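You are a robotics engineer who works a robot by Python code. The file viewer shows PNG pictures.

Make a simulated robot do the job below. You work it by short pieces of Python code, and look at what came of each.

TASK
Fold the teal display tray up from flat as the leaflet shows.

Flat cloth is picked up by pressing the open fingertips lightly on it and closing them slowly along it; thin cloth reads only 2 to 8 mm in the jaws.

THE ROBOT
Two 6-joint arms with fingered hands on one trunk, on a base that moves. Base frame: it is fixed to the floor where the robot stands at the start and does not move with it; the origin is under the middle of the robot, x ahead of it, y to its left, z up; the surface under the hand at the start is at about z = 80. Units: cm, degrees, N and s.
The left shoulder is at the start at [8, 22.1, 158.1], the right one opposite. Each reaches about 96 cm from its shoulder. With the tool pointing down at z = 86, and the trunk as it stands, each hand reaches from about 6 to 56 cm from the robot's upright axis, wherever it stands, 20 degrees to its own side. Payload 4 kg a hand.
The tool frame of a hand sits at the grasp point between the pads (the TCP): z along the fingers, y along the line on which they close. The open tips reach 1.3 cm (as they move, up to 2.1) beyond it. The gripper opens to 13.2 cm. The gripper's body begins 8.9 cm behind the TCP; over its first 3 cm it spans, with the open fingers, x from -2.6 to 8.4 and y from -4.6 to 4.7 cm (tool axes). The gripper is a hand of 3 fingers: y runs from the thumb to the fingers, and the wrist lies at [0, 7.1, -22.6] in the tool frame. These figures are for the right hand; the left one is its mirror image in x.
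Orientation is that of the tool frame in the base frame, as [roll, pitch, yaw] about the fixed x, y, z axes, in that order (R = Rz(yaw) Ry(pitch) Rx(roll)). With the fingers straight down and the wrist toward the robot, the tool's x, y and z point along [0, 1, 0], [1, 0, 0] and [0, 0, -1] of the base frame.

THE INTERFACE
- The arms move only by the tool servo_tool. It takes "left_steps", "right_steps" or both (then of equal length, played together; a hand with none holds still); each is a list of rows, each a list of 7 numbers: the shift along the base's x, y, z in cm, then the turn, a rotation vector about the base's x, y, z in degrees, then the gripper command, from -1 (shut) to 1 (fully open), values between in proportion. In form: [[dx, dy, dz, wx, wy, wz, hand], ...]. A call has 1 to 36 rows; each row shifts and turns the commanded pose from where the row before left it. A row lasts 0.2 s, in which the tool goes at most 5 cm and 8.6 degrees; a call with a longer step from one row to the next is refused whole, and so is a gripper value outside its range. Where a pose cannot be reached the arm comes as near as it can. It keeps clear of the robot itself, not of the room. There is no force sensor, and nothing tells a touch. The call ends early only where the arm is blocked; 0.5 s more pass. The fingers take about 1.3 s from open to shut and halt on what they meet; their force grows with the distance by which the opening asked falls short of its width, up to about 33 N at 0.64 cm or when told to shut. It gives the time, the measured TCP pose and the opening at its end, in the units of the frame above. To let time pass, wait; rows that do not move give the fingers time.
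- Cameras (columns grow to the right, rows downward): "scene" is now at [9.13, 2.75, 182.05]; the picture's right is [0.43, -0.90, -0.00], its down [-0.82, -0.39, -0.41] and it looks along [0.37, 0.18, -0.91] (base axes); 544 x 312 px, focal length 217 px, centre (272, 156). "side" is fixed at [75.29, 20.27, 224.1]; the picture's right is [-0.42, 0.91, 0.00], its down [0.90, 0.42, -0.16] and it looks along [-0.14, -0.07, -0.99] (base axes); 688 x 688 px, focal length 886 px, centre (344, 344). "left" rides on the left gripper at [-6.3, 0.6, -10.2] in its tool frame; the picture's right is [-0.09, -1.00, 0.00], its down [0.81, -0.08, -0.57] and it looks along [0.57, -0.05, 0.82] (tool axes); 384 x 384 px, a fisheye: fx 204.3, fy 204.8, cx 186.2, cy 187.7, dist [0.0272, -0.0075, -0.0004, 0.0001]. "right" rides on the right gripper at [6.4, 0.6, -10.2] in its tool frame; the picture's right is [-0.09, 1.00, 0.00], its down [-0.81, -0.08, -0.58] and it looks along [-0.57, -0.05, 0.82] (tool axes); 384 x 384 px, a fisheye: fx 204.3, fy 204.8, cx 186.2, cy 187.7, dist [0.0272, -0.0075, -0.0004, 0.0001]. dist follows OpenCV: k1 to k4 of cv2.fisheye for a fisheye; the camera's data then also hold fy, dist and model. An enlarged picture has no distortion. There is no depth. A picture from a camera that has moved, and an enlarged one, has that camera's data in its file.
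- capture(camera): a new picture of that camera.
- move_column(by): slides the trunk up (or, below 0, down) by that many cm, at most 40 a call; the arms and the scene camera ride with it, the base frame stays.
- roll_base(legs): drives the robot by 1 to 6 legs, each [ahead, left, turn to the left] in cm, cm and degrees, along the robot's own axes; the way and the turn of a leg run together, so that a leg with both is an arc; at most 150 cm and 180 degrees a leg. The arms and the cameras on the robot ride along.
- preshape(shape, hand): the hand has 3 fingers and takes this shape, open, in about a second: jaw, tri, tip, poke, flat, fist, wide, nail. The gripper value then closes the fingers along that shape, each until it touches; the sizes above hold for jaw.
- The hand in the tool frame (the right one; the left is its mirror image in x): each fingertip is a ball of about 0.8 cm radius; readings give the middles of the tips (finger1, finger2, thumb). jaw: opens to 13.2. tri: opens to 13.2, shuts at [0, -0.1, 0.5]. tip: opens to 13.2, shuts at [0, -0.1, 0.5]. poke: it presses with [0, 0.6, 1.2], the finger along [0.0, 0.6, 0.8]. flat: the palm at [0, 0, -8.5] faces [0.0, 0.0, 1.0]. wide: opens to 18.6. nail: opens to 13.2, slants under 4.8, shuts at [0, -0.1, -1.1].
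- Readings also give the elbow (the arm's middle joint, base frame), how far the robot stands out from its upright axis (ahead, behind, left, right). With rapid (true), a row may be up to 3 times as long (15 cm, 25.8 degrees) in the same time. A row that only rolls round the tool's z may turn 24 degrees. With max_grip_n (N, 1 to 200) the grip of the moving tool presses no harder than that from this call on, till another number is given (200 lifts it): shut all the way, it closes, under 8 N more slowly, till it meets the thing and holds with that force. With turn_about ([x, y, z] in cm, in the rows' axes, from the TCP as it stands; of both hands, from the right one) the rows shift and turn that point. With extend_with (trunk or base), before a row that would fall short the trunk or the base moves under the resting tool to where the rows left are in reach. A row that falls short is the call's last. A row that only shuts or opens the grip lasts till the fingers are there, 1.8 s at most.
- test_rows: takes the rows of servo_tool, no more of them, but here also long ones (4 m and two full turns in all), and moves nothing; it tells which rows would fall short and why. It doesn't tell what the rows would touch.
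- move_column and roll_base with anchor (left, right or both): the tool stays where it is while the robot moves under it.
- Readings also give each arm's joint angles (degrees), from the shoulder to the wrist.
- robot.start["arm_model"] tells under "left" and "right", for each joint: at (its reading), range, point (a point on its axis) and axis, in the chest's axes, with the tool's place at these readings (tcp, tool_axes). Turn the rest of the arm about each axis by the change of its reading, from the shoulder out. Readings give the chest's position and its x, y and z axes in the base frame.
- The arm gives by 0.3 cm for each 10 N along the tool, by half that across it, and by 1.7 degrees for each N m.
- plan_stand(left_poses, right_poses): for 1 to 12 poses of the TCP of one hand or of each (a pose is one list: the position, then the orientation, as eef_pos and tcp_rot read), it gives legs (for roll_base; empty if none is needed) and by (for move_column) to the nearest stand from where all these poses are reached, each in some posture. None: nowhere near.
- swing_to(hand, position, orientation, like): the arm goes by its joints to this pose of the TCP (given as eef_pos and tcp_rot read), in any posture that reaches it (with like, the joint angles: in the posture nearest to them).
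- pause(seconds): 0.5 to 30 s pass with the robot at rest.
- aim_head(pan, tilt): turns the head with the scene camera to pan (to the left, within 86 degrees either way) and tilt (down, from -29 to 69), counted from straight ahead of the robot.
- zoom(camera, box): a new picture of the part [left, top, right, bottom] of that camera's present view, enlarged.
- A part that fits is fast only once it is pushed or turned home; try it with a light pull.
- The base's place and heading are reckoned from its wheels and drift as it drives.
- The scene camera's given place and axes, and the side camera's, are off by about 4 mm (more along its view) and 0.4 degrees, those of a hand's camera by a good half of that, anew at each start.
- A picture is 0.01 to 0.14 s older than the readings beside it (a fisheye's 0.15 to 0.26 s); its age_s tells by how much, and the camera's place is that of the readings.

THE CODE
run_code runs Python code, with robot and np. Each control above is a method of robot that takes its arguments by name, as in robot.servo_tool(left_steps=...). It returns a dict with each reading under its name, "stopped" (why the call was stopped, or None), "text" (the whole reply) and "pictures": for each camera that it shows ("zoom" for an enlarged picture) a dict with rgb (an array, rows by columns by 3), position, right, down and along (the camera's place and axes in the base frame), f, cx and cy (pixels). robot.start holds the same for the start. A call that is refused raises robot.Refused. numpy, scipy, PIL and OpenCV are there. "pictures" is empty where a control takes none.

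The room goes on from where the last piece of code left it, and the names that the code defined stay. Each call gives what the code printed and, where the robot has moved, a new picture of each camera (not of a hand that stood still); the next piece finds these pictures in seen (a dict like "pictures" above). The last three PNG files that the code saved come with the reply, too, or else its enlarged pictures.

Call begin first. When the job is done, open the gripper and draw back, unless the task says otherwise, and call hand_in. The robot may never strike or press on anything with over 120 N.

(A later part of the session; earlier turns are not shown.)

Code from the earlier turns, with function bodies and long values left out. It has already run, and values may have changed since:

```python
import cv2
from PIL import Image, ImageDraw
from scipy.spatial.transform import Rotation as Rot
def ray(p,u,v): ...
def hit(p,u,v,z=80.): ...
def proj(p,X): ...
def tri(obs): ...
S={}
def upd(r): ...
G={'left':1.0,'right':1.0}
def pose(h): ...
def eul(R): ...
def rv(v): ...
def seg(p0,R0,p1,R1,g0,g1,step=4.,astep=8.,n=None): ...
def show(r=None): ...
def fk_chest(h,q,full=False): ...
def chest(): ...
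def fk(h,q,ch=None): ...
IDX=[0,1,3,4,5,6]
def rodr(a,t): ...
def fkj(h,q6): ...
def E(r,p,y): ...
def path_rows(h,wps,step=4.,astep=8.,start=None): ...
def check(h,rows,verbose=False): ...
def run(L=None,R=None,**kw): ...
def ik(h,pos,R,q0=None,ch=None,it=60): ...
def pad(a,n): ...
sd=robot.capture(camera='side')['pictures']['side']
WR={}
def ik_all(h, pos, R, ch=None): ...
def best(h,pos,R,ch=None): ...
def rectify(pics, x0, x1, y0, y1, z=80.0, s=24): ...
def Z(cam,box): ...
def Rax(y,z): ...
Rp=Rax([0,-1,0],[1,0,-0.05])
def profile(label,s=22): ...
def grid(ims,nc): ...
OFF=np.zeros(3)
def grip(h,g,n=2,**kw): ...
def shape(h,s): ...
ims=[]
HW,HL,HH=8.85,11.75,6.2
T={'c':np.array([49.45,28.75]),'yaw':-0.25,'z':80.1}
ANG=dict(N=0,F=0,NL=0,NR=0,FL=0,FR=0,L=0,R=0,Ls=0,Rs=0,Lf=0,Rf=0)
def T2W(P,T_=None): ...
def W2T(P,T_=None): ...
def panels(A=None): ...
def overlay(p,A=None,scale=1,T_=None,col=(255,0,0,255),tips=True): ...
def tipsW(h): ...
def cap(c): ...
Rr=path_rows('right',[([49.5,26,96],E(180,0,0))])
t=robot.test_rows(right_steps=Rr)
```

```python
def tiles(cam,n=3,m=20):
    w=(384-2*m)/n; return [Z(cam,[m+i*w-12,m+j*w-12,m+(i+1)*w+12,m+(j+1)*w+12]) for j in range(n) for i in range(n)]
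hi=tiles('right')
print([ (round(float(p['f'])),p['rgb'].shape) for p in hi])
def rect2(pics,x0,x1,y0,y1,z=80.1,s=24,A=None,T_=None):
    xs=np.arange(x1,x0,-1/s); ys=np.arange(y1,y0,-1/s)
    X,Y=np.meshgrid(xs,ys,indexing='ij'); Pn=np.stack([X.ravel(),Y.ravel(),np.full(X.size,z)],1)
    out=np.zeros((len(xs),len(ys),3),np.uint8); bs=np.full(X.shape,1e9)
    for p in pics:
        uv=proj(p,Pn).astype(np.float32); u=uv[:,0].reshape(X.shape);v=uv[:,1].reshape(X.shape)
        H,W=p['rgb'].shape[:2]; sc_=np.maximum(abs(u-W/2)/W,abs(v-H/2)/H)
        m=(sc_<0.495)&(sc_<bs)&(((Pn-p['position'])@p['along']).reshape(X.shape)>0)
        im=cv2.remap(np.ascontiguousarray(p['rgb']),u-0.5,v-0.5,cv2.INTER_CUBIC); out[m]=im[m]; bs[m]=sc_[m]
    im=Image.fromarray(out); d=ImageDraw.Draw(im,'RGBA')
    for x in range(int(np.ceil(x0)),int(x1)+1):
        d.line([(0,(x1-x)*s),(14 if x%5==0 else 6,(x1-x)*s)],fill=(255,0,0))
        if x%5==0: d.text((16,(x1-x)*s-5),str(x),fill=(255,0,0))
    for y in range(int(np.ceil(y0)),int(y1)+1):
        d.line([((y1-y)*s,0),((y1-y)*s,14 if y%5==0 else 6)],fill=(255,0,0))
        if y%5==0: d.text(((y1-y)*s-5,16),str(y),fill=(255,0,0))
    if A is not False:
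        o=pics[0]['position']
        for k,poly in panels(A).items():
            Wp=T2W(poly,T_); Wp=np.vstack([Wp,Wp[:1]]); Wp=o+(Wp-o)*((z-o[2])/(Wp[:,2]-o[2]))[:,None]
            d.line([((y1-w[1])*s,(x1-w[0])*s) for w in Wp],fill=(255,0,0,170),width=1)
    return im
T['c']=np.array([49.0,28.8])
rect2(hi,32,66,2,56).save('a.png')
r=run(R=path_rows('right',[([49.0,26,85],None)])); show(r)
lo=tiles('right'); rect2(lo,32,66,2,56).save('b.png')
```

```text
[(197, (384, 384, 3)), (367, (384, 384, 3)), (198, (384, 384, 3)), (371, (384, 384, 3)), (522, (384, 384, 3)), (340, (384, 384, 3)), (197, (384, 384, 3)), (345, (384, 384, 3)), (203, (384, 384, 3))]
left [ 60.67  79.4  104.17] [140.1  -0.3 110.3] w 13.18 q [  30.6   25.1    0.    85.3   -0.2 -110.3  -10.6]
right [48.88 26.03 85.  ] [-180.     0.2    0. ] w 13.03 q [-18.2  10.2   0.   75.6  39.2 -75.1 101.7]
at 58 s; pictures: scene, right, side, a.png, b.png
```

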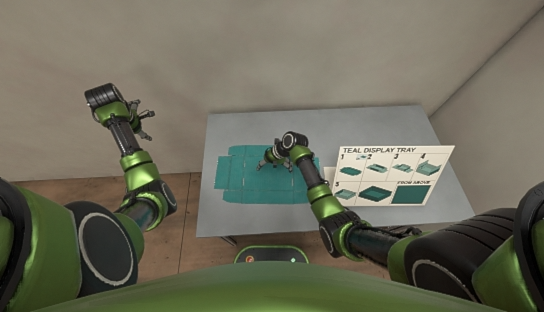

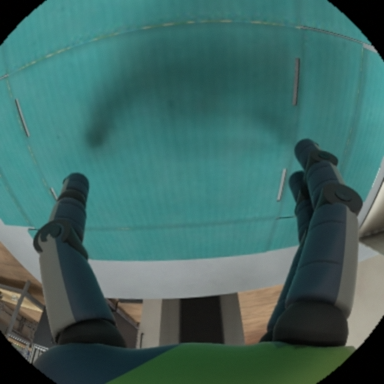

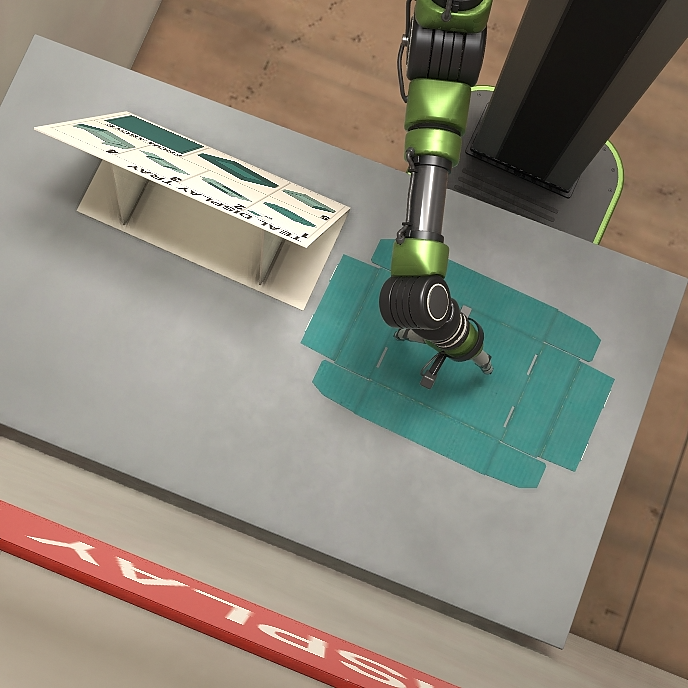

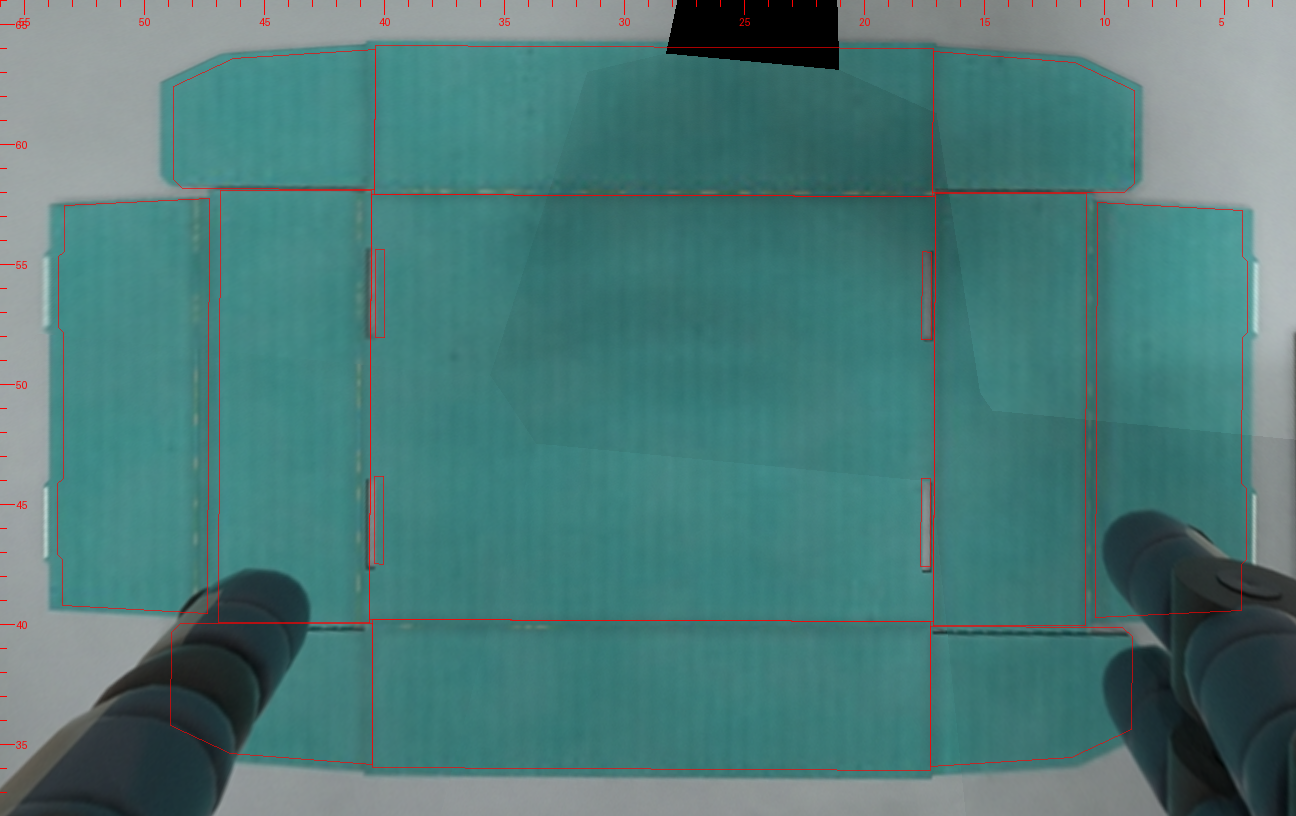

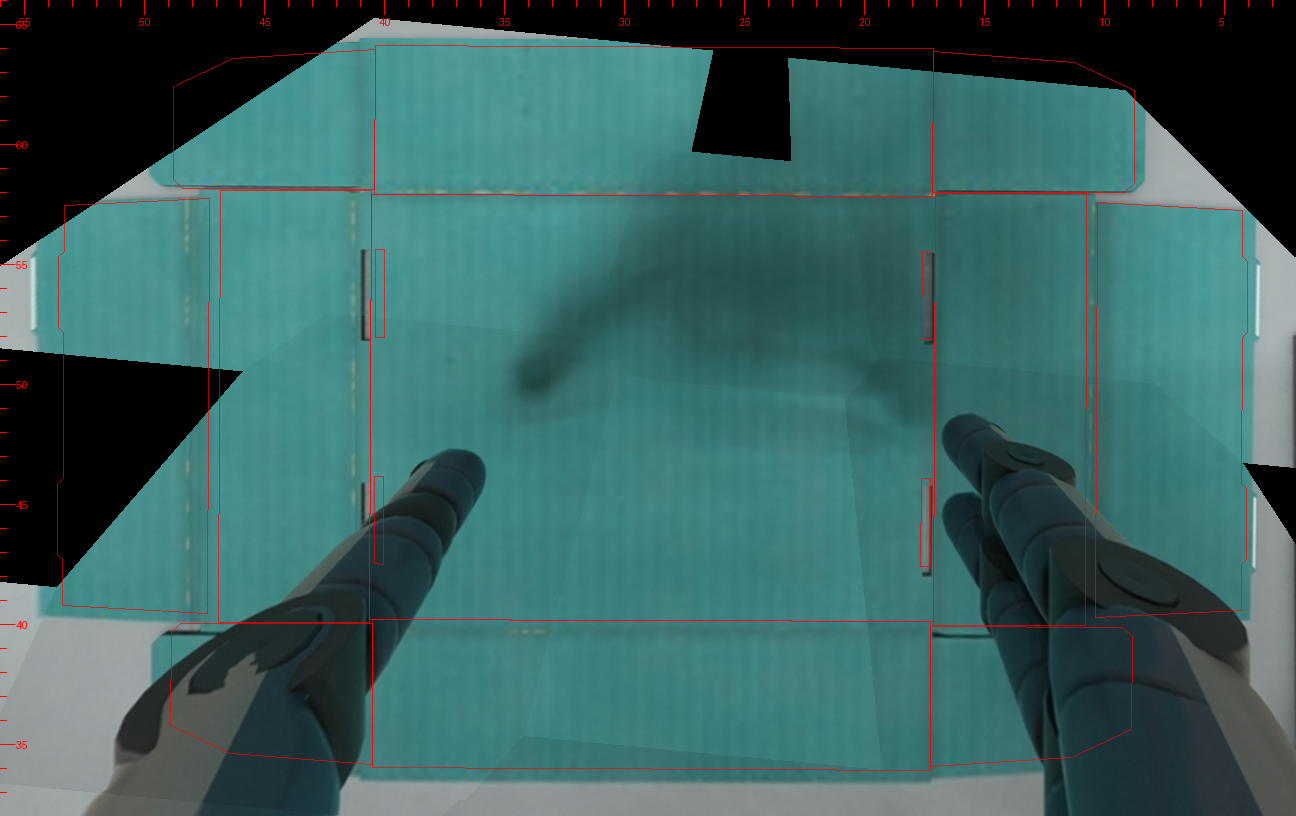

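```python
r=run(R=path_rows('right',[([49.0,26.5,82.8],None)]))
cz=82.8
for i in range(8):
    r=run(R=[[0,0,-0.2,0,0,0,1]]); cz-=0.2
    tw=tipsW('right'); print(round(cz,2),np.array(r['right_eef_pos']),np.array(r['right_tcp_rot']),np.array(r['right_fingertips']).ravel(),tw[:,2],r['stopped'])
    if r['right_eef_pos'][2]-cz>0.3: break
```

```text
82.6 [49.05 26.63 82.46] [-180.     0.2    0. ] [ 1.25  7.39  0.51 -1.21  7.38  0.47  0.01 -7.48  0.4 ] [81.95 81.99 82.06] None
82.4 [49.03 26.56 82.26] [-180.     0.2    0. ] [ 1.25  7.39  0.51 -1.21  7.38  0.47  0.01 -7.48  0.4 ] [81.75 81.79 81.86] None
82.2 [49.04 26.76 82.  ] [-180.     0.2    0. ] [ 1.25  7.39  0.51 -1.21  7.38  0.47  0.01 -7.48  0.4 ] [81.49 81.53 81.6 ] None
82.0 [49.04 26.57 82.  ] [-180.     0.2    0. ] [ 1.25  7.39  0.51 -1.21  7.38  0.47  0.01 -7.48  0.4 ] [81.49 81.53 81.6 ] None
81.8 [49.08 26.6  81.66] [-180.     0.2    0. ] [ 1.25  7.39  0.51 -1.21  7.38  0.47  0.01 -7.48  0.4 ] [81.15 81.19 81.26] None
81.6 [49.03 26.56 81.53] [-180.     0.2    0. ] [ 1.25  7.39  0.51 -1.21  7.38  0.47  0.01 -7.48  0.4 ] [81.02 81.06 81.13] None
81.4 [49.02 26.55 81.41] [-180.     0.2    0. ] [ 1.25  7.39  0.51 -1.21  7.38  0.47  0.01 -7.48  0.4 ] [80.9  80.94 81.01] None
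81.2 [49.08 26.61 81.31] [179.9   0.1   0. ] [ 1.22  7.42  0.61 -1.21  7.38  0.47  0.02 -7.53  0.36] [80.71 80.85 80.94] None
at 63 s; pictures: scene, right, side
```

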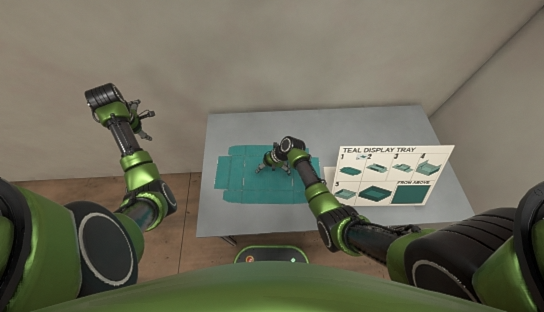

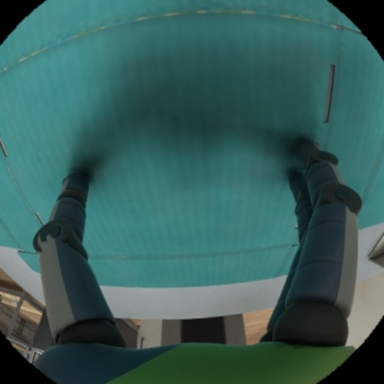

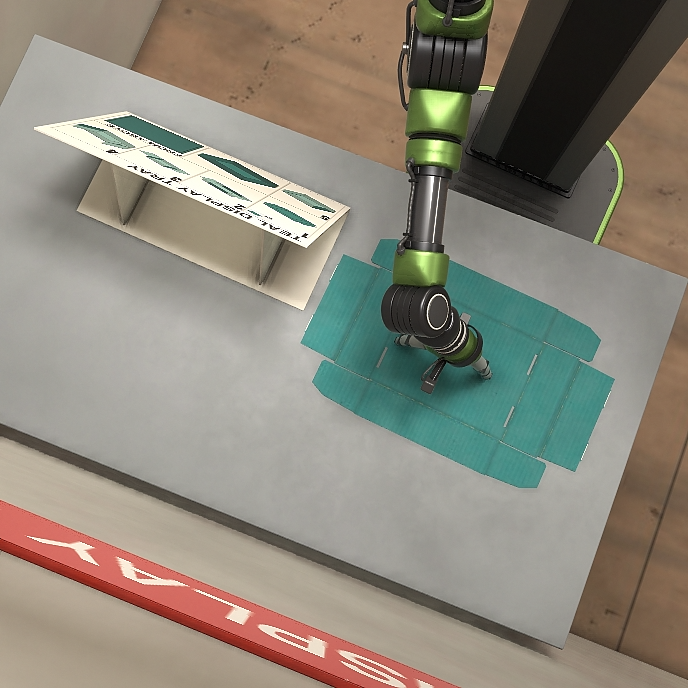

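```python
for i in range(2):
    r=run(R=[[0,0,-0.2,0,0,0,1]]); cz-=0.2
    tw=tipsW('right'); print(round(cz,2),np.array(r['right_eef_pos']),np.array(r['right_tcp_rot']),np.array(r['right_fingertips']).ravel(),tw[:,2],r['stopped'])
print(r['text'])
```

```text
81.0 [49.15 26.62 81.24] [179.8   0.1  -0.2] [ 1.23  7.42  0.41 -1.17  7.54  0.55  0.   -7.6   0.32] [80.85 80.72 80.89] None
80.8 [49.14 26.58 81.23] [179.8   0.1  -0.2] [ 1.23  7.42  0.41 -1.17  7.54  0.55 -0.03 -7.62  0.48] [80.84 80.71 80.72] None
time_s: 64.5
left_eef_pos: [60.51, 79.33, 104.12]
left_tcp_rot: [140.1, -0.3, 110.3]
left_width: 13.18
left_shape: jaw
left_fingertips: [[-1.17, 7.4, 0.46], [1.23, 7.47, 0.41], [-0.04, -7.48, 0.45]]
left_joint angles: [30.5, 25.2, 0.0, 85.0, -0.3, -110.2, -10.6]
left_elbow: [23.15, 59.13, 117.61]
right_eef_pos: [49.14, 26.58, 81.23]
right_tcp_rot: [179.8, 0.1, -0.2]
right_width: 13.13
right_shape: jaw
right_fingertips: [[1.23, 7.42, 0.41], [-1.17, 7.54, 0.55], [-0.03, -7.62, 0.48]]
right_joint angles: [-18.8, 12.6, 0.0, 66.0, 40.4, -69.0, 97.4]
right_elbow: [18.13, 9.08, 114.37]
right joints allow a turn about the tool's z of: [50.0, -290.0]
trunk travel left (down, up): [-75.4, 8.6]
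robot x, y, heading: [-1.33, 27.28, -0.1]
stands out: [69.5, 29.0, 56.5, 31.0]
chest position: [-1.17, 27.3, 150.09]
chest axes: [[1.0, 0.003, -0.0012], [-0.003, 1.0, -0.0011], [0.0012, 0.0011, 1.0]]
head pan, tilt: [0.1, 61.9]
at 64 s; pictures: scene, side
```

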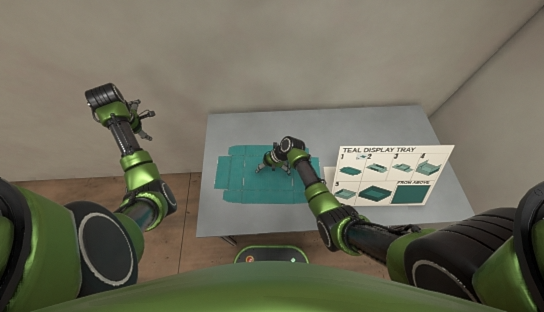

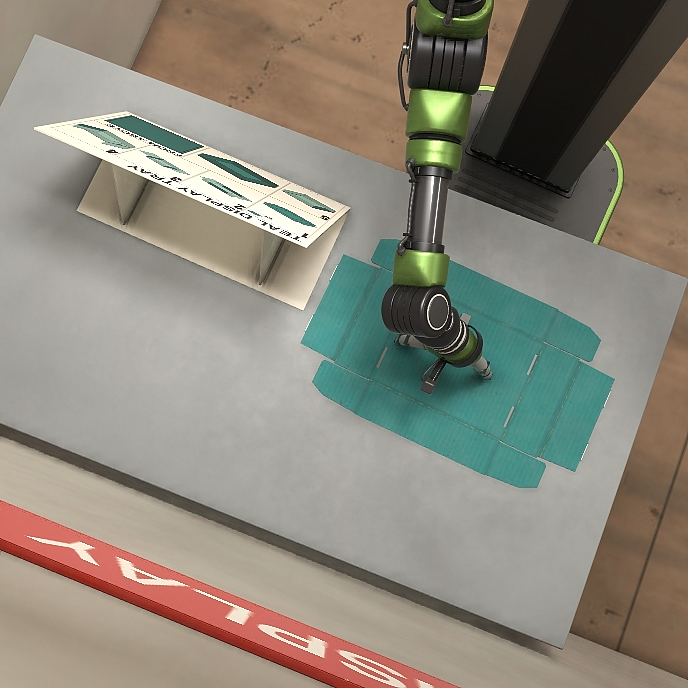

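```python
CMD={'left':pose('left'),'right':(np.array([49.05,26.6,80.72]),E(180,0,0))}
def sync(h): CMD[h]=pose(h)
def rows_for(h,wps,step=4.,astep=8.): return path_rows(h,wps,step,astep,start=CMD[h])
def apply(h,rows):
    p,R=CMD[h]
    for r in rows: p=p+np.array(r[:3]); R=rv(r[3:6])@R
    return p,R
def check(h,rows,verbose=False):
    p,R=CMD[h]; q=None; worst=1e9; we=0
    for r in rows:
        p=p+np.array(r[:3]); R=rv(r[3:6])@R
        q,e,m=ik(h,p,R,q); worst=min(worst,m.min()); we=max(we,e)
        if verbose: print(p,q,round(e,2))
    return q,round(float(worst),1),round(we,2)
def go(L=None,R=None,step=4.,astep=8.,test=True,quiet=False,**kw):
    Lr=rows_for('left',L,step,astep) if L else None; Rr=rows_for('right',R,step,astep) if R else None
    return gorows(Lr,Rr,test,quiet,**kw)
def gorows(Lr=None,Rr=None,test=True,quiet=False,**kw):
    n=max(len(Lr or []),len(Rr or []))
    if Lr: Lr=pad(Lr,n)
    if Rr: Rr=pad(Rr,n)
    for i in range(0,n,36):
        a={}
        if Lr: a['left_steps']=Lr[i:i+36]
        if Rr: a['right_steps']=Rr[i:i+36]
        if test:
            t=robot.test_rows(**a)['text']
            if 'every row' not in t: raise RuntimeError('not in reach (chunk %d): '%i+t)
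        r=upd(robot.servo_tool(**a,**kw))
        bad=[l for l in r['text'].split('\n') if 'out of reach' in l or 'blocked' in l or 'short' in l]
        for h in('left','right'):
            if h+'_steps' in a: CMD[h]=apply(h,a[h+'_steps']); G[h]=a[h+'_steps'][-1][6]
        if r['stopped'] or bad:
            for h in('left','right'):
                if h+'_steps' in a: sync(h)
            raise RuntimeError('stopped: %s %s'%(r['stopped'],bad))
    if not quiet:
        for h,x in(('left',Lr),('right',Rr)):
            if x: print(h,'at',pose(h)[0],'lag',pose(h)[0]-CMD[h][0],'rot',np.degrees(Rot.from_matrix(pose(h)[1]@CMD[h][1].T).as_rotvec()),'w',S[h+'_width'],'q',np.array(S[h+'_joint angles'])[IDX])
    return r
def grip(h,g,n=2,**kw):
    rows=[[0,0,0,0,0,0,g]]*n
    return gorows(Lr=rows,test=False,quiet=True,**kw) if h=='left' else gorows(Rr=rows,test=False,quiet=True,**kw)
T['c']=np.array([49.05,28.95]); T['z']=80.1
go(R=[([49.05,26.6,83],None),([52,24,83],None,0.2)])
go(R=[([52,24,81.0],None,0.2,4)])
shape('left','nail')
wp=[([50,66,104],E(165,0,50),-0.4),([40,52,100],E(180,0,-20)),([33,38,92],E(180,0,-90))]
Lr=rows_for('left',wp); print(len(Lr),check('left',Lr)); print(robot.test_rows(left_steps=Lr)['text'])
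```

```text
right at [51.92 23.92 82.94] lag [-0.08 -0.08 -0.06] rot [-0.1  0.2 -0.2] w 8.6 q [-14.5  15.   65.9  40.6 -73.6  95.4]
right at [52.05 24.04 81.63] lag [0.05 0.04 0.63] rot [-0.3 -0.1 -0.2] w 7.87 q [-14.8  16.3  61.4  40.7 -70.8  93.6]
27 (array([ -29.85,  -24.07,  120.65,  -21.03,  -62.27, -146.25]), -11.6, 0.0)
left hand would fall short: row 2, 3, 4, 5, 6, 7, 8, 9 (row 2: joint 5 at its end (1 is at the shoulder); short by 0.6 cm and 2.0 degrees; another posture of the arm reaches the last pose; with extend_with the robot looks for a place from which the rows are in reach)
left fingertips at the last pose, as now bent (base frame): [[25.7, 39.3, 91.6], [25.7, 36.9, 91.5], [40.6, 38.1, 91.6]]
at 68 s; pictures: scene, right, side
```

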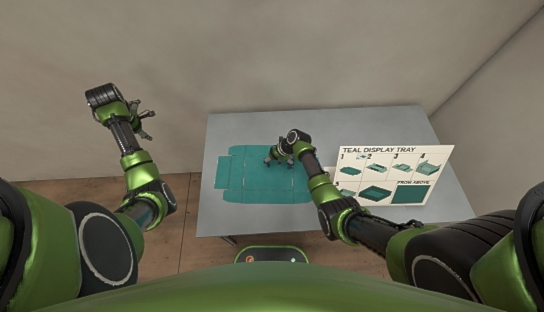

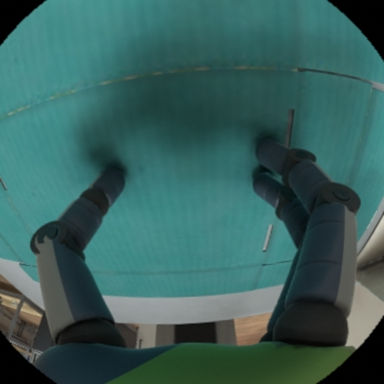

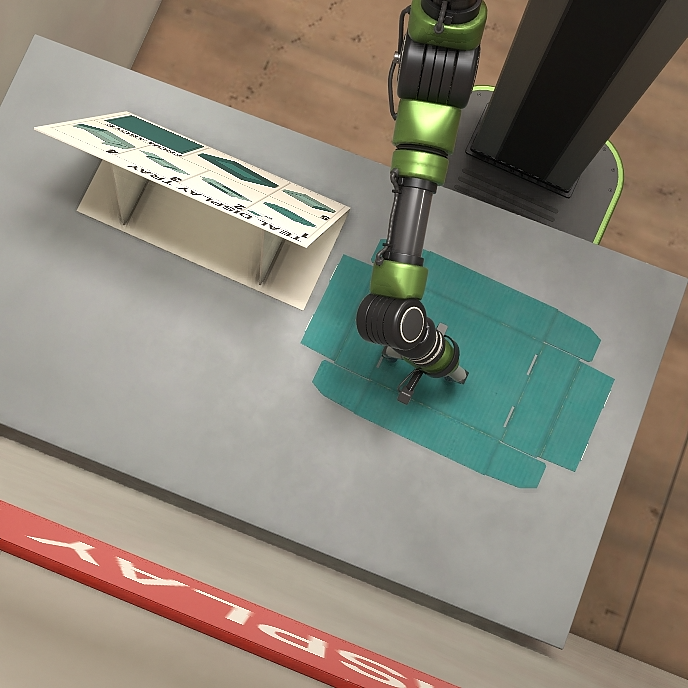

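```python
def jpath(h,pos,R,g=None,branch=None,lift=0.,step=4.,astep=7.,start=None,q0=None):
    p0,R0=start if start is not None else CMD[h]
    qa,e,m=ik(h,p0,R0,q0)
    sols=ik_all(h,pos,R)
    sols=[s for s in sols if s[1]>0]
    if not sols: raise RuntimeError('no ik %s'%ik_all(h,pos,R))
    qb=min(sols,key=lambda s:np.abs(s[0]-qa).sum())[0] if branch is None else [s for s in sols if np.sign(s[0][4])==branch][0][0]
    c,C=chest(); N=200; Ps=[];Rs=[]
    for t in np.linspace(0,1,N):
        p,Rt,_,_=fkj(h,qa+(qb-qa)*t); Ps.append(c+C@p+np.array([0,0,lift*np.sin(np.pi*t)])); Rs.append(C@Rt)
    Ps[0],Rs[0]=p0,R0; Ps[-1],Rs[-1]=np.array(pos,float),R
    cost=np.r_[0,np.cumsum([max(np.linalg.norm(Ps[i+1]-Ps[i])/step,np.degrees(Rot.from_matrix(Rs[i+1]@Rs[i].T).magnitude())/astep,np.abs(qb-qa).max()/N/10) for i in range(N-1)])]
    n=max(1,int(np.ceil(cost[-1]))); idx=[int(np.argmin(abs(cost-cost[-1]*k/n))) for k in range(n+1)]; idx[0]=0; idx[-1]=N-1
    g0=G[h]; g1=g0 if g is None else g; rows=[]
    for k in range(n):
        a,b=idx[k],idx[k+1]
        rows.append(list(map(float,list(Ps[b]-Ps[a])+list(np.degrees(Rot.from_matrix(Rs[b]@Rs[a].T).as_rotvec()))+[g0+(g1-g0)*(k+1)/n])))
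    Pa=np.array(Ps); print(h,'jpath',n,'rows; q',qa,'->',qb,'box',Pa.min(0),Pa.max(0))
    return rows
go(R=[([52,24,81.25],None)])
Lr=jpath('left',[31,40,92],E(180,0,-90),g=-0.4)
print(robot.test_rows(left_steps=Lr)['text'])
```

```text
right at [52.06 24.04 81.67] lag [0.06 0.04 0.42] rot [-0.2  0.  -0.2] w 8.07 q [-14.7  16.2  61.7  40.9 -71.   93.6]
left jpath 29 rows; q [  30.34   25.74   83.85   -0.4  -109.72  -10.35] -> [ -27.35  -28.49  123.41  -19.82  -59.83 -148.24] box [31.   38.75 91.37] [ 61.87  79.33 104.12]
every row is in reach
left fingertips at the last pose, as now bent (base frame): [[23.7, 41.4, 91.5], [23.7, 39.0, 91.5], [38.6, 40.2, 91.6]]
at 69 s; pictures: scene, side
```

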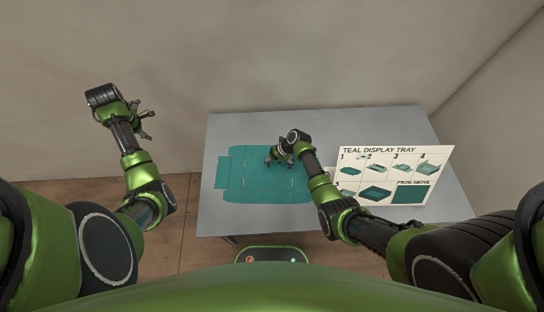

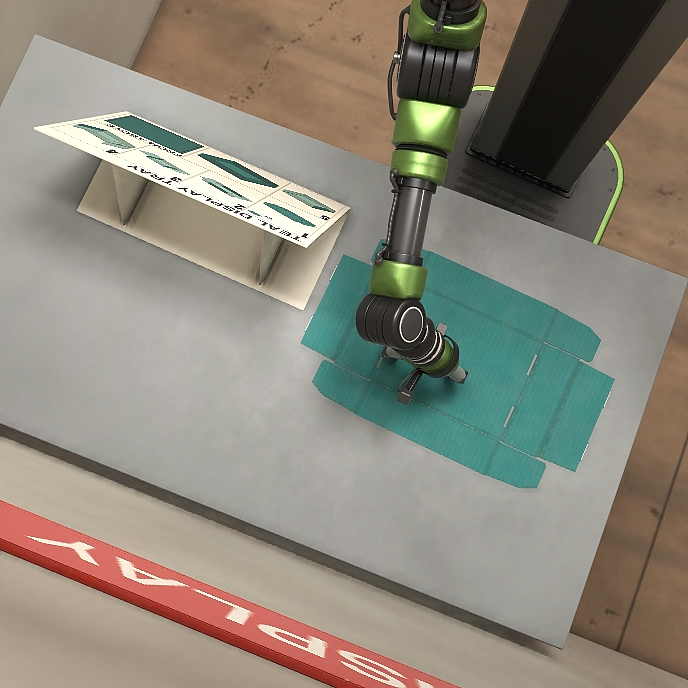

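```python
# finger joint tables (y,z in the tool frame) from the profiles: base, knuckle, knuckle2, tip
FT={'jaw':{1:([(3,-9),(5.9,-4.9),(6.95,-1.6),(7.4,.5)],[(-3,-8.8),(-5.8,-4.7),(-6.7,-1.5),(-7.5,.4)]),
           0:([(3,-9),(5.65,-4.7),(5.3,-1.25),(4.13,.5)],[(-3,-8.8),(-5.9,-4.7),(-4.75,-1.5),(-4.2,.4)]),
          -1:([(3,-9),(3.4,-3.9),(1.7,-.9),(0,.2)],[(-3,-8.8),(-3.65,-3.9),(-1.25,-1.5),(0,.1)])},
    'nail':{1:([(3,-9),(5.9,-4.9),(6.95,-1.6),(7.4,.5)],[(-3,-8.8),(-5.8,-4.7),(-6.7,-1.5),(-7.5,.4)]),
           -.28:([(3,-9),(6.35,-5.2),(5.1,-2),(3.1,-1.1)],[(-3,-8.8),(-6.75,-5.4),(-4.5,-2.7),(-3.26,-1.2)]),
           -.5:([(3,-9),(6,-4.9),(4.5,-1.7),(2.4,-1)],[(-3,-8.8),(-6.4,-5.15),(-3.95,-2.6),(-2.55,-1.3)]),
           -1:([(3,-9),(4.4,-4.1),(2.2,-1.45),(0,-1.3)],[(-3,-8.8),(-4.95,-4.15),(-1.9,-2.6),(0,-1.6)])},
    'wide':{1:([(3,-9),(6.55,-5.4),(8.4,-2.5),(9.8,-.9)],[(-3,-8.8),(-6.7,-5.4),(-8.5,-2.6),(-9.95,-1.1)]),
            .7:([(3,-9),(6.55,-5.4),(8.15,-2.35),(8.6,-.3)],[(-3,-8.8),(-6.55,-5.3),(-7.85,-2.15),(-8.8,-.45)]),
            -1:([(3,-9),(3.4,-3.9),(1.7,-.9),(0,.2)],[(-3,-8.8),(-3.65,-3.9),(-1.25,-1.5),(0,.1)])},
    'flat':{1:([(3,-9),(2.85,-3.9),(2,-.5),(1.1,1.4)],[(-3,-8.8),(-.75,-4.4),(.75,-1.4),(2.05,.3)])},
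    'fist':{1:([(3,-9),(.2,-4.65),(-3.2,-5.3),(-3.35,-7.6)],[(-3,-8.8),(-2.9,-3.9),(-1.1,-1.1),(0,.75)])}}
def fjoints(shp,g):
    t=FT[shp]; ks=sorted(t)
    F=np.array([t[k][0] for k in ks]); Th=np.array([t[k][1] for k in ks])
    f=lambda A:np.array([[np.interp(g,ks,A[:,i,j]) for j in(0,1)] for i in range(4)])
    return f(F),f(Th)
def hand_spheres(h,shp,g):
    F,Th=fjoints(shp,g); sp=[];lab=[]
    for nm,x,J in(('f1',1.2,F),('f2',-1.2,F),('th',0,Th)):
        for i in range(3):
            for t in np.linspace(0,1,5,endpoint=False):
                y,z=J[i]+(J[i+1]-J[i])*t; sp.append([x,y,z,[1.05,.95,.85][i]]); lab.append(nm+str(i))
        sp.append([x,J[3][0],J[3][1],.8]); lab.append(nm+'tip')
    for y in(-1.3,1.3): sp.append([0,y,-11.6,3.3]); lab.append('palm')
    for t in np.linspace(0,1,4): sp.append([0,t*7.1,-14.1-8.5*t,3.6]); lab.append('neck')
    sp.append([0,7.1,-22.6,6.0]); lab.append('wrist')
    sx=1 if h=='right' else -1
    sp.append([sx*7.1,.6,-11.2,1.9]); lab.append('cam'); sp.append([sx*5.0,-1.5,-13,1.6]); lab.append('cam')
    return np.array(sp),lab
def arm_spheres(h,p,R,g=None,shp=None,q=None):
    sp,lab=hand_spheres(h,shp or S[h+'_shape'],G[h] if g is None else g)
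    out=np.c_[p+sp[:,:3]@R.T,sp[:,3]]
    q,e,m=ik(h,p,R,q); c,C=chest(); _,_,ax,pt=fkj(h,q); pt=pt@C.T+c
    ex=[]
    for t in np.linspace(0,.85,7): ex.append(np.r_[pt[2]+(pt[4]-pt[2])*t,7.0 if t<.1 else 5.0]); lab=lab+['fore']
    return np.vstack([out,ex]),lab,q,m.min()
def leaf_dist(sp):
    # the leaflet: a slanted sheet, with its foot and struts
    pts=[]
    for t in np.linspace(0,1,16):
        for y in np.arange(2.6,-40,-2.): pts.append([33.2+15*t,y,81+26*t])
    for x in np.arange(33,53,2.):
        for y in np.arange(2.6,-40,-2.): pts.append([x,y,80.3])
    global _LP; _LP=np.array(pts)
leaf_dist(None)
def clear(Lr=None,Rr=None,verbose=False):
    n=max(len(Lr or []),len(Rr or []),1); st={h:list(CMD[h])+[G[h],None] for h in CMD}; res={}
    for i in range(n):
        SP={}
        for h,rows in(('left',Lr),('right',Rr)):
            if rows and i<len(rows):
                r=rows[i]; st[h][0]=st[h][0]+np.array(r[:3]); st[h][1]=rv(r[3:6])@st[h][1]; st[h][2]=r[6]
            sp,lab,q,m=arm_spheres(h,st[h][0],st[h][1],st[h][2],q=st[h][3]); st[h][3]=q; SP[h]=(sp,lab)
            cur={}
            d=(np.linalg.norm(sp[:,None,:3]-_LP[None],axis=2).min(1)-sp[:,3]); k=d.argmin(); cur[h+' leaflet']=(d[k],lab[k])
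            d=sp[:,2]-sp[:,3]-80; k=d.argmin(); cur[h+' table']=(d[k],lab[k]); cur[h+' joint']=(m,'')
            for kk,v in cur.items():
                if rows and(kk not in res or v[0]<res[kk][0]): res[kk]=(round(float(v[0]),1),v[1],i)
        (a,la),(b,lb)=SP['left'],SP['right']
        D=np.linalg.norm(a[:,None,:3]-b[None,:,:3],axis=2)-a[:,3][:,None]-b[:,3][None]; k=np.unravel_index(D.argmin(),D.shape)
        if 'arms' not in res or D[k]<res['arms'][0]: res['arms']=(round(float(D[k]),1),la[k[0]]+'/'+lb[k[1]],i)
    print(res); return res
res=clear(Lr)
if res['arms'][0]>2:
    gorows(Lr)
```

```text
{'left leaflet': (32.1, 'f12', 20), 'left table': (10.8, 'thtip', 18), 'left joint': (7.0, '', 0), 'arms': (9.9, 'f1tip/palm', 16)}
left at [31.17 40.08 92.02] lag [0.17 0.08 0.02] rot [0.1 0.  0.1] w 3.93 q [ -27.9  -28.7  123.7  -20.4  -60.1 -147.6]
at 75 s; pictures: scene, left, side
```

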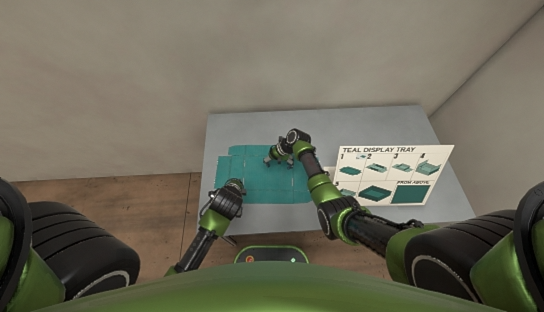

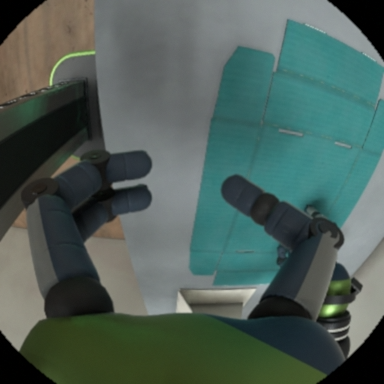

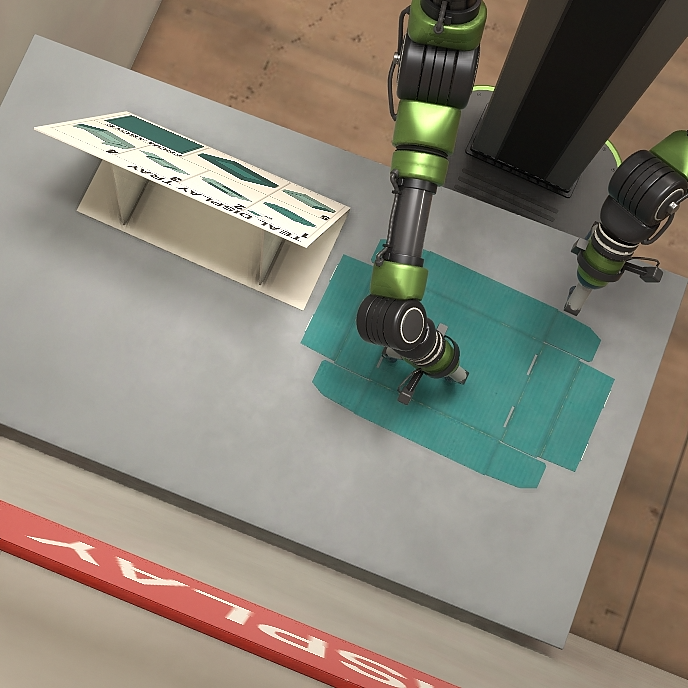

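```python
def ftip(h): f=np.array(S[h+'_fingertips']); return np.array([0,(f[0,1]+f[1,1])/2,(f[0,2]+f[1,2])/2])
def ttip(h): f=np.array(S[h+'_fingertips']); return np.array([0,f[2,1],f[2,2]])
def Rt(yaw,lean=0.,side=0.):
    # lean>0: the wrist leans to the fingers' side (the thumb rises)
    return E(180,0,yaw)@rv([lean,0,0])@rv([0,side,0])
R1=Rt(-90,6); print(R1@ttip('left'),R1@ftip('left'),R1@WR['left'])
print(S['left_fingertips'])
FL=ftip('left')
go(L=[(np.array([32.6,36.5,82.0])-R1@FL,R1)],step=3)
for i in range(8):
    gorows([[0,0,-0.2,0,0,0,G['left']]],quiet=True,test=False)
    lag=pose('left')[0]-CMD['left'][0]; print((CMD['left'][0]+R1@FL)[2].round(2),lag,tipsW('left')[:,2],np.array(S['left_fingertips']).ravel())
    if lag[2]>0.2: break
z=Z('left',[90,120,270,260]); Image.fromarray(z['rgb']).resize((900,900),Image.LANCZOS).save('a.png')
```

```text
[2.77 0.   1.57] [-2.85 -0.    0.82] [-9.4   0.   21.71]
[[-1.21, 2.74, -1.14], [1.23, 2.75, -1.09], [0.0, -2.92, -1.27]]
left at [35.54 36.6  80.98] lag [ 0.09  0.1  -0.2 ] rot [-0.1  0.1 -0.4] w 3.93 q [ -32.6  -20.4   98.3  -34.6  -42.1 -129.2]
81.8 [ 0.1   0.33 -0.13] [81.7  81.66 82.41] [-1.21  2.74 -1.14  1.23  2.75 -1.09  0.   -2.92 -1.27]
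81.6 [ 0.12  0.13 -0.02] [81.61 81.57 82.32] [-1.21  2.74 -1.14  1.23  2.75 -1.09  0.   -2.92 -1.27]
81.4 [0.19 0.39 0.11] [81.54 81.5  82.25] [-1.21  2.74 -1.14  1.23  2.75 -1.09  0.   -2.92 -1.27]
81.2 [ 0.05  0.33 -0.02] [81.21 81.17 81.92] [-1.21  2.74 -1.14  1.23  2.75 -1.09  0.   -2.92 -1.27]
81.0 [0.19 0.02 0.08] [81.11 81.07 81.82] [-1.21  2.74 -1.14  1.23  2.75 -1.09  0.   -2.92 -1.27]
80.8 [0.04 0.19 0.02] [80.85 80.81 81.56] [-1.21  2.74 -1.14  1.23  2.75 -1.09  0.   -2.92 -1.27]
80.6 [0.09 0.11 0.01] [80.59 80.61 81.34] [-1.15  2.67 -1.07  1.23  2.72 -1.09  0.   -2.92 -1.27]
80.4 [0.08 0.11 0.19] [80.57 80.59 81.32] [-1.15  2.67 -1.07  1.23  2.72 -1.09  0.   -2.92 -1.27]
at 83 s; pictures: scene, left, side, a.png
```

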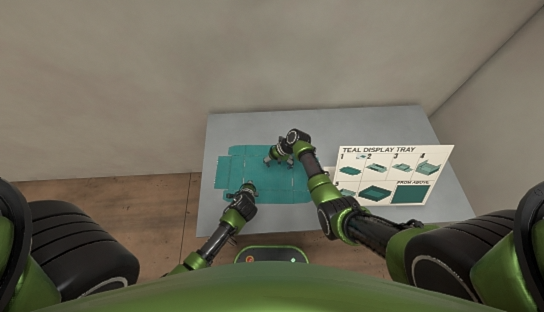

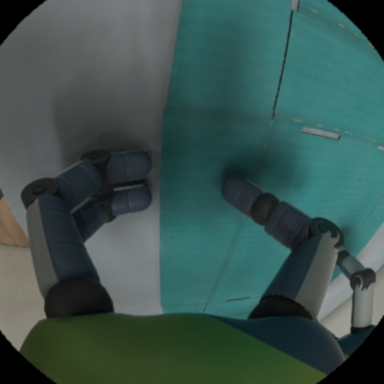

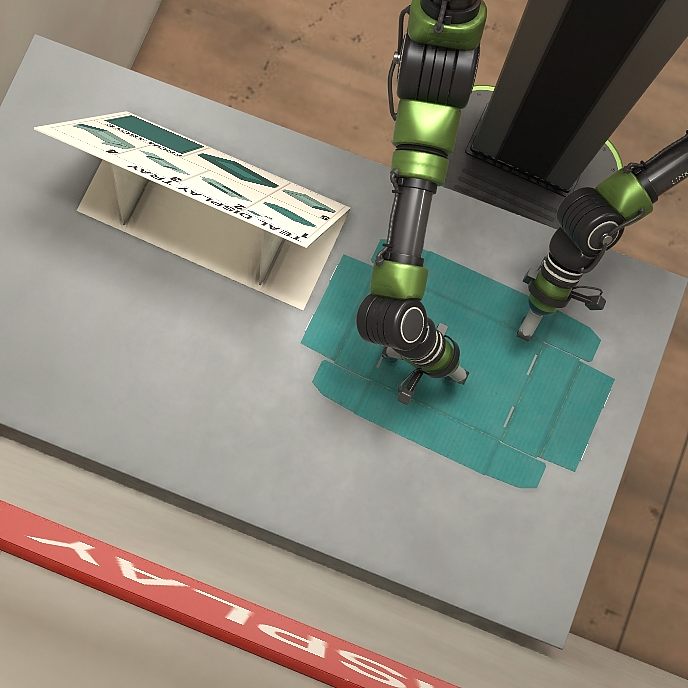

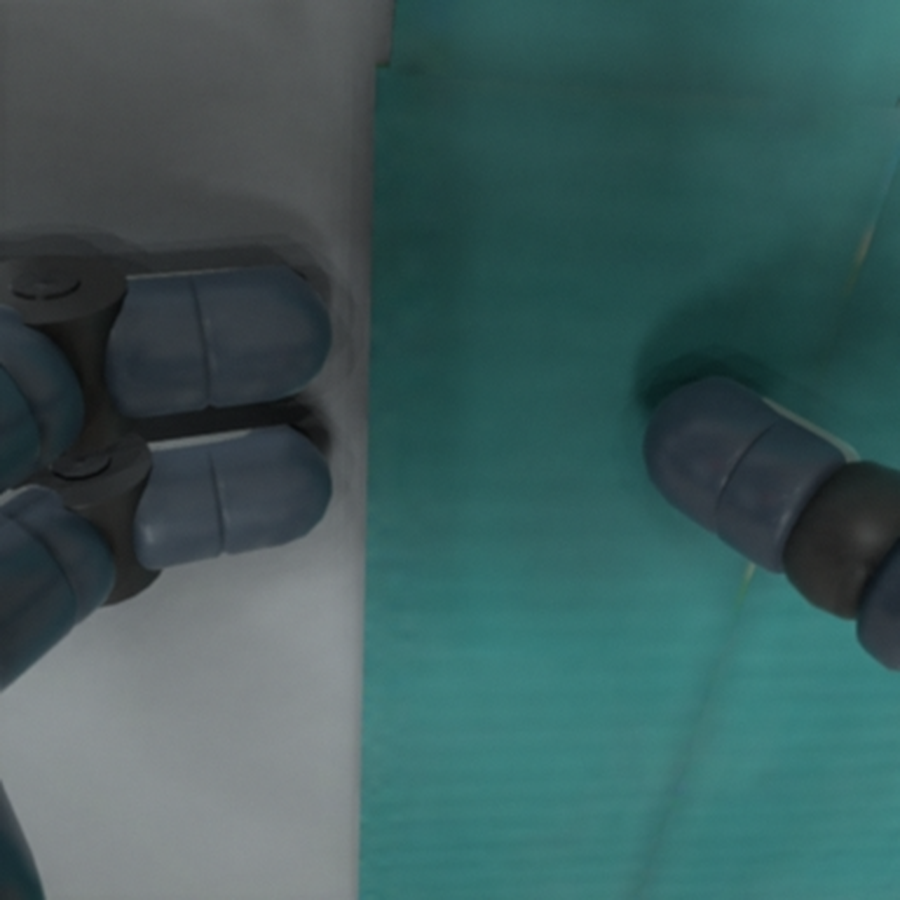

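```python
def tipinfo(h):
    lag=pose(h)[0]-CMD[h][0]; tw=tipsW(h)
    print('cmd',(CMD[h][0]+CMD[h][1]@FL).round(2),'lag',lag,'tips',tw[0],tw[1],np.array(S[h+'_fingertips'])[:2].ravel())
ims=[]
for i in range(4):
    gorows([[0.3,0,0,0,0,0,G['left']]],quiet=True,test=False); tipinfo('left')
    ims.append(Image.fromarray(Z('left',[110,130,210,230])['rgb']))
grid(ims,4).save('a.png')
zr=Z('right',[40,200,200,320]); Image.fromarray(zr['rgb']).resize((900,900),Image.LANCZOS).save('b.png')
```

```text
cmd [32.9 36.5 80.4] lag [0.13 0.06 0.52] tips [32.97 37.69 80.91] [32.84 35.39 80.87] [-1.11  2.82 -1.09  1.19  2.95 -1.05]
cmd [33.2 36.5 80.4] lag [0.03 0.14 0.37] tips [33.17 37.77 80.76] [33.26 35.44 80.77] [-1.11  2.82 -1.09  1.22  2.72 -1.08]
cmd [33.5 36.5 80.4] lag [0.09 0.16 0.38] tips [33.61 37.91 80.79] [33.62 35.46 80.78] [-1.23  2.75 -1.1   1.22  2.72 -1.08]
cmd [33.8 36.5 80.4] lag [-0.04  0.12  0.37] tips [33.63 37.92 80.7 ] [33.56 35.48 80.81] [-1.28  2.9  -1.03  1.16  2.95 -1.14]
at 86 s; pictures: scene, left, side, a.png, b.png
```

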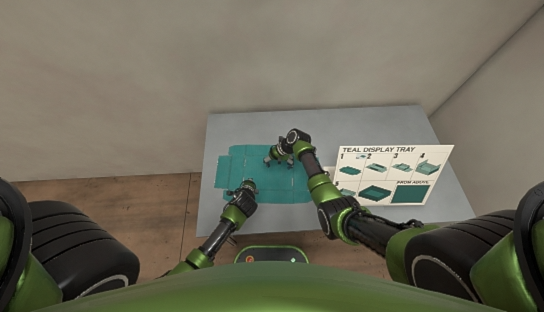

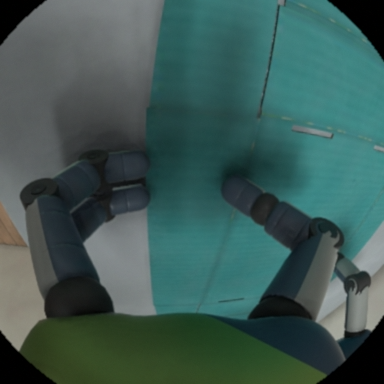

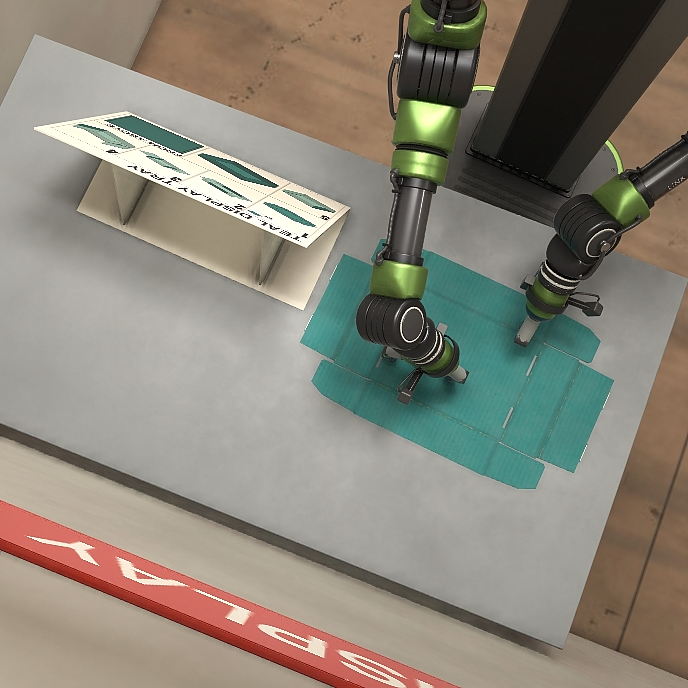

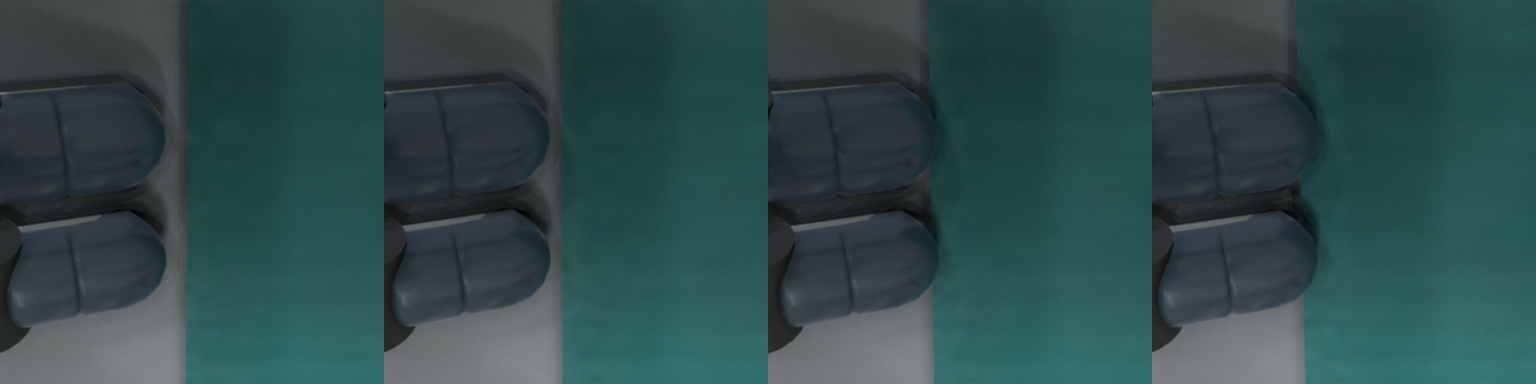

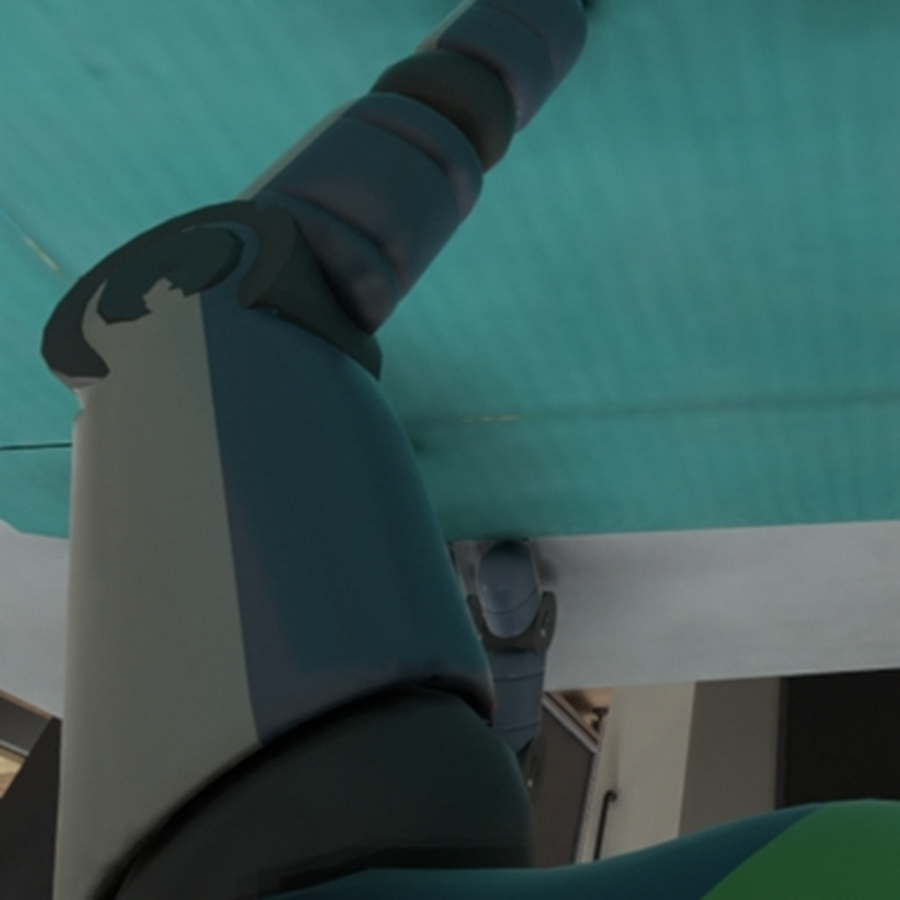

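```python
def about(h,pt,axis,deg,n,start=None,g=None):
    p,R=start or CMD[h]; pt=np.array(pt,float); axis=np.array(axis,float); w=[]
    for k in range(1,n+1):
        Q=rv(axis*deg*k/n); w.append((pt+Q@(p-pt),Q@R,g))
    return w
gorows([[0.15,0,0.15,0,0,0,G['left']]],quiet=True,test=False); tipinfo('left')
go(L=about('left',[40.2,0,80.1],[0,1,0],12,6)); tipinfo('left')
ims=[Image.fromarray(Z('left',[100,110,280,290])['rgb']),Image.fromarray(Z('right',[60,200,200,320])['rgb'])]
grid(ims,2).resize((1536,768),Image.LANCZOS).save('a.png')
```

```text
cmd [33.95 36.5  80.55] lag [0.1  0.17 0.33] tips [33.98 37.9  80.79] [33.87 35.53 80.79] [-1.21  2.84 -1.01  1.16  2.94 -1.01]
left at [36.95 36.66 80.47] lag [0.16 0.16 0.03] rot [-0.1 -0.2 -0.3] w 3.87 q [ -26.1  -13.1   94.2  -18.1  -51.  -146.6]
cmd [34.18 36.5  81.84] lag [0.16 0.16 0.03] tips [34.35 37.9  81.86] [34.38 35.54 81.85] [-1.22  2.73 -1.12  1.14  2.69 -1.11]
at 88 s; pictures: scene, left, side, a.png
```

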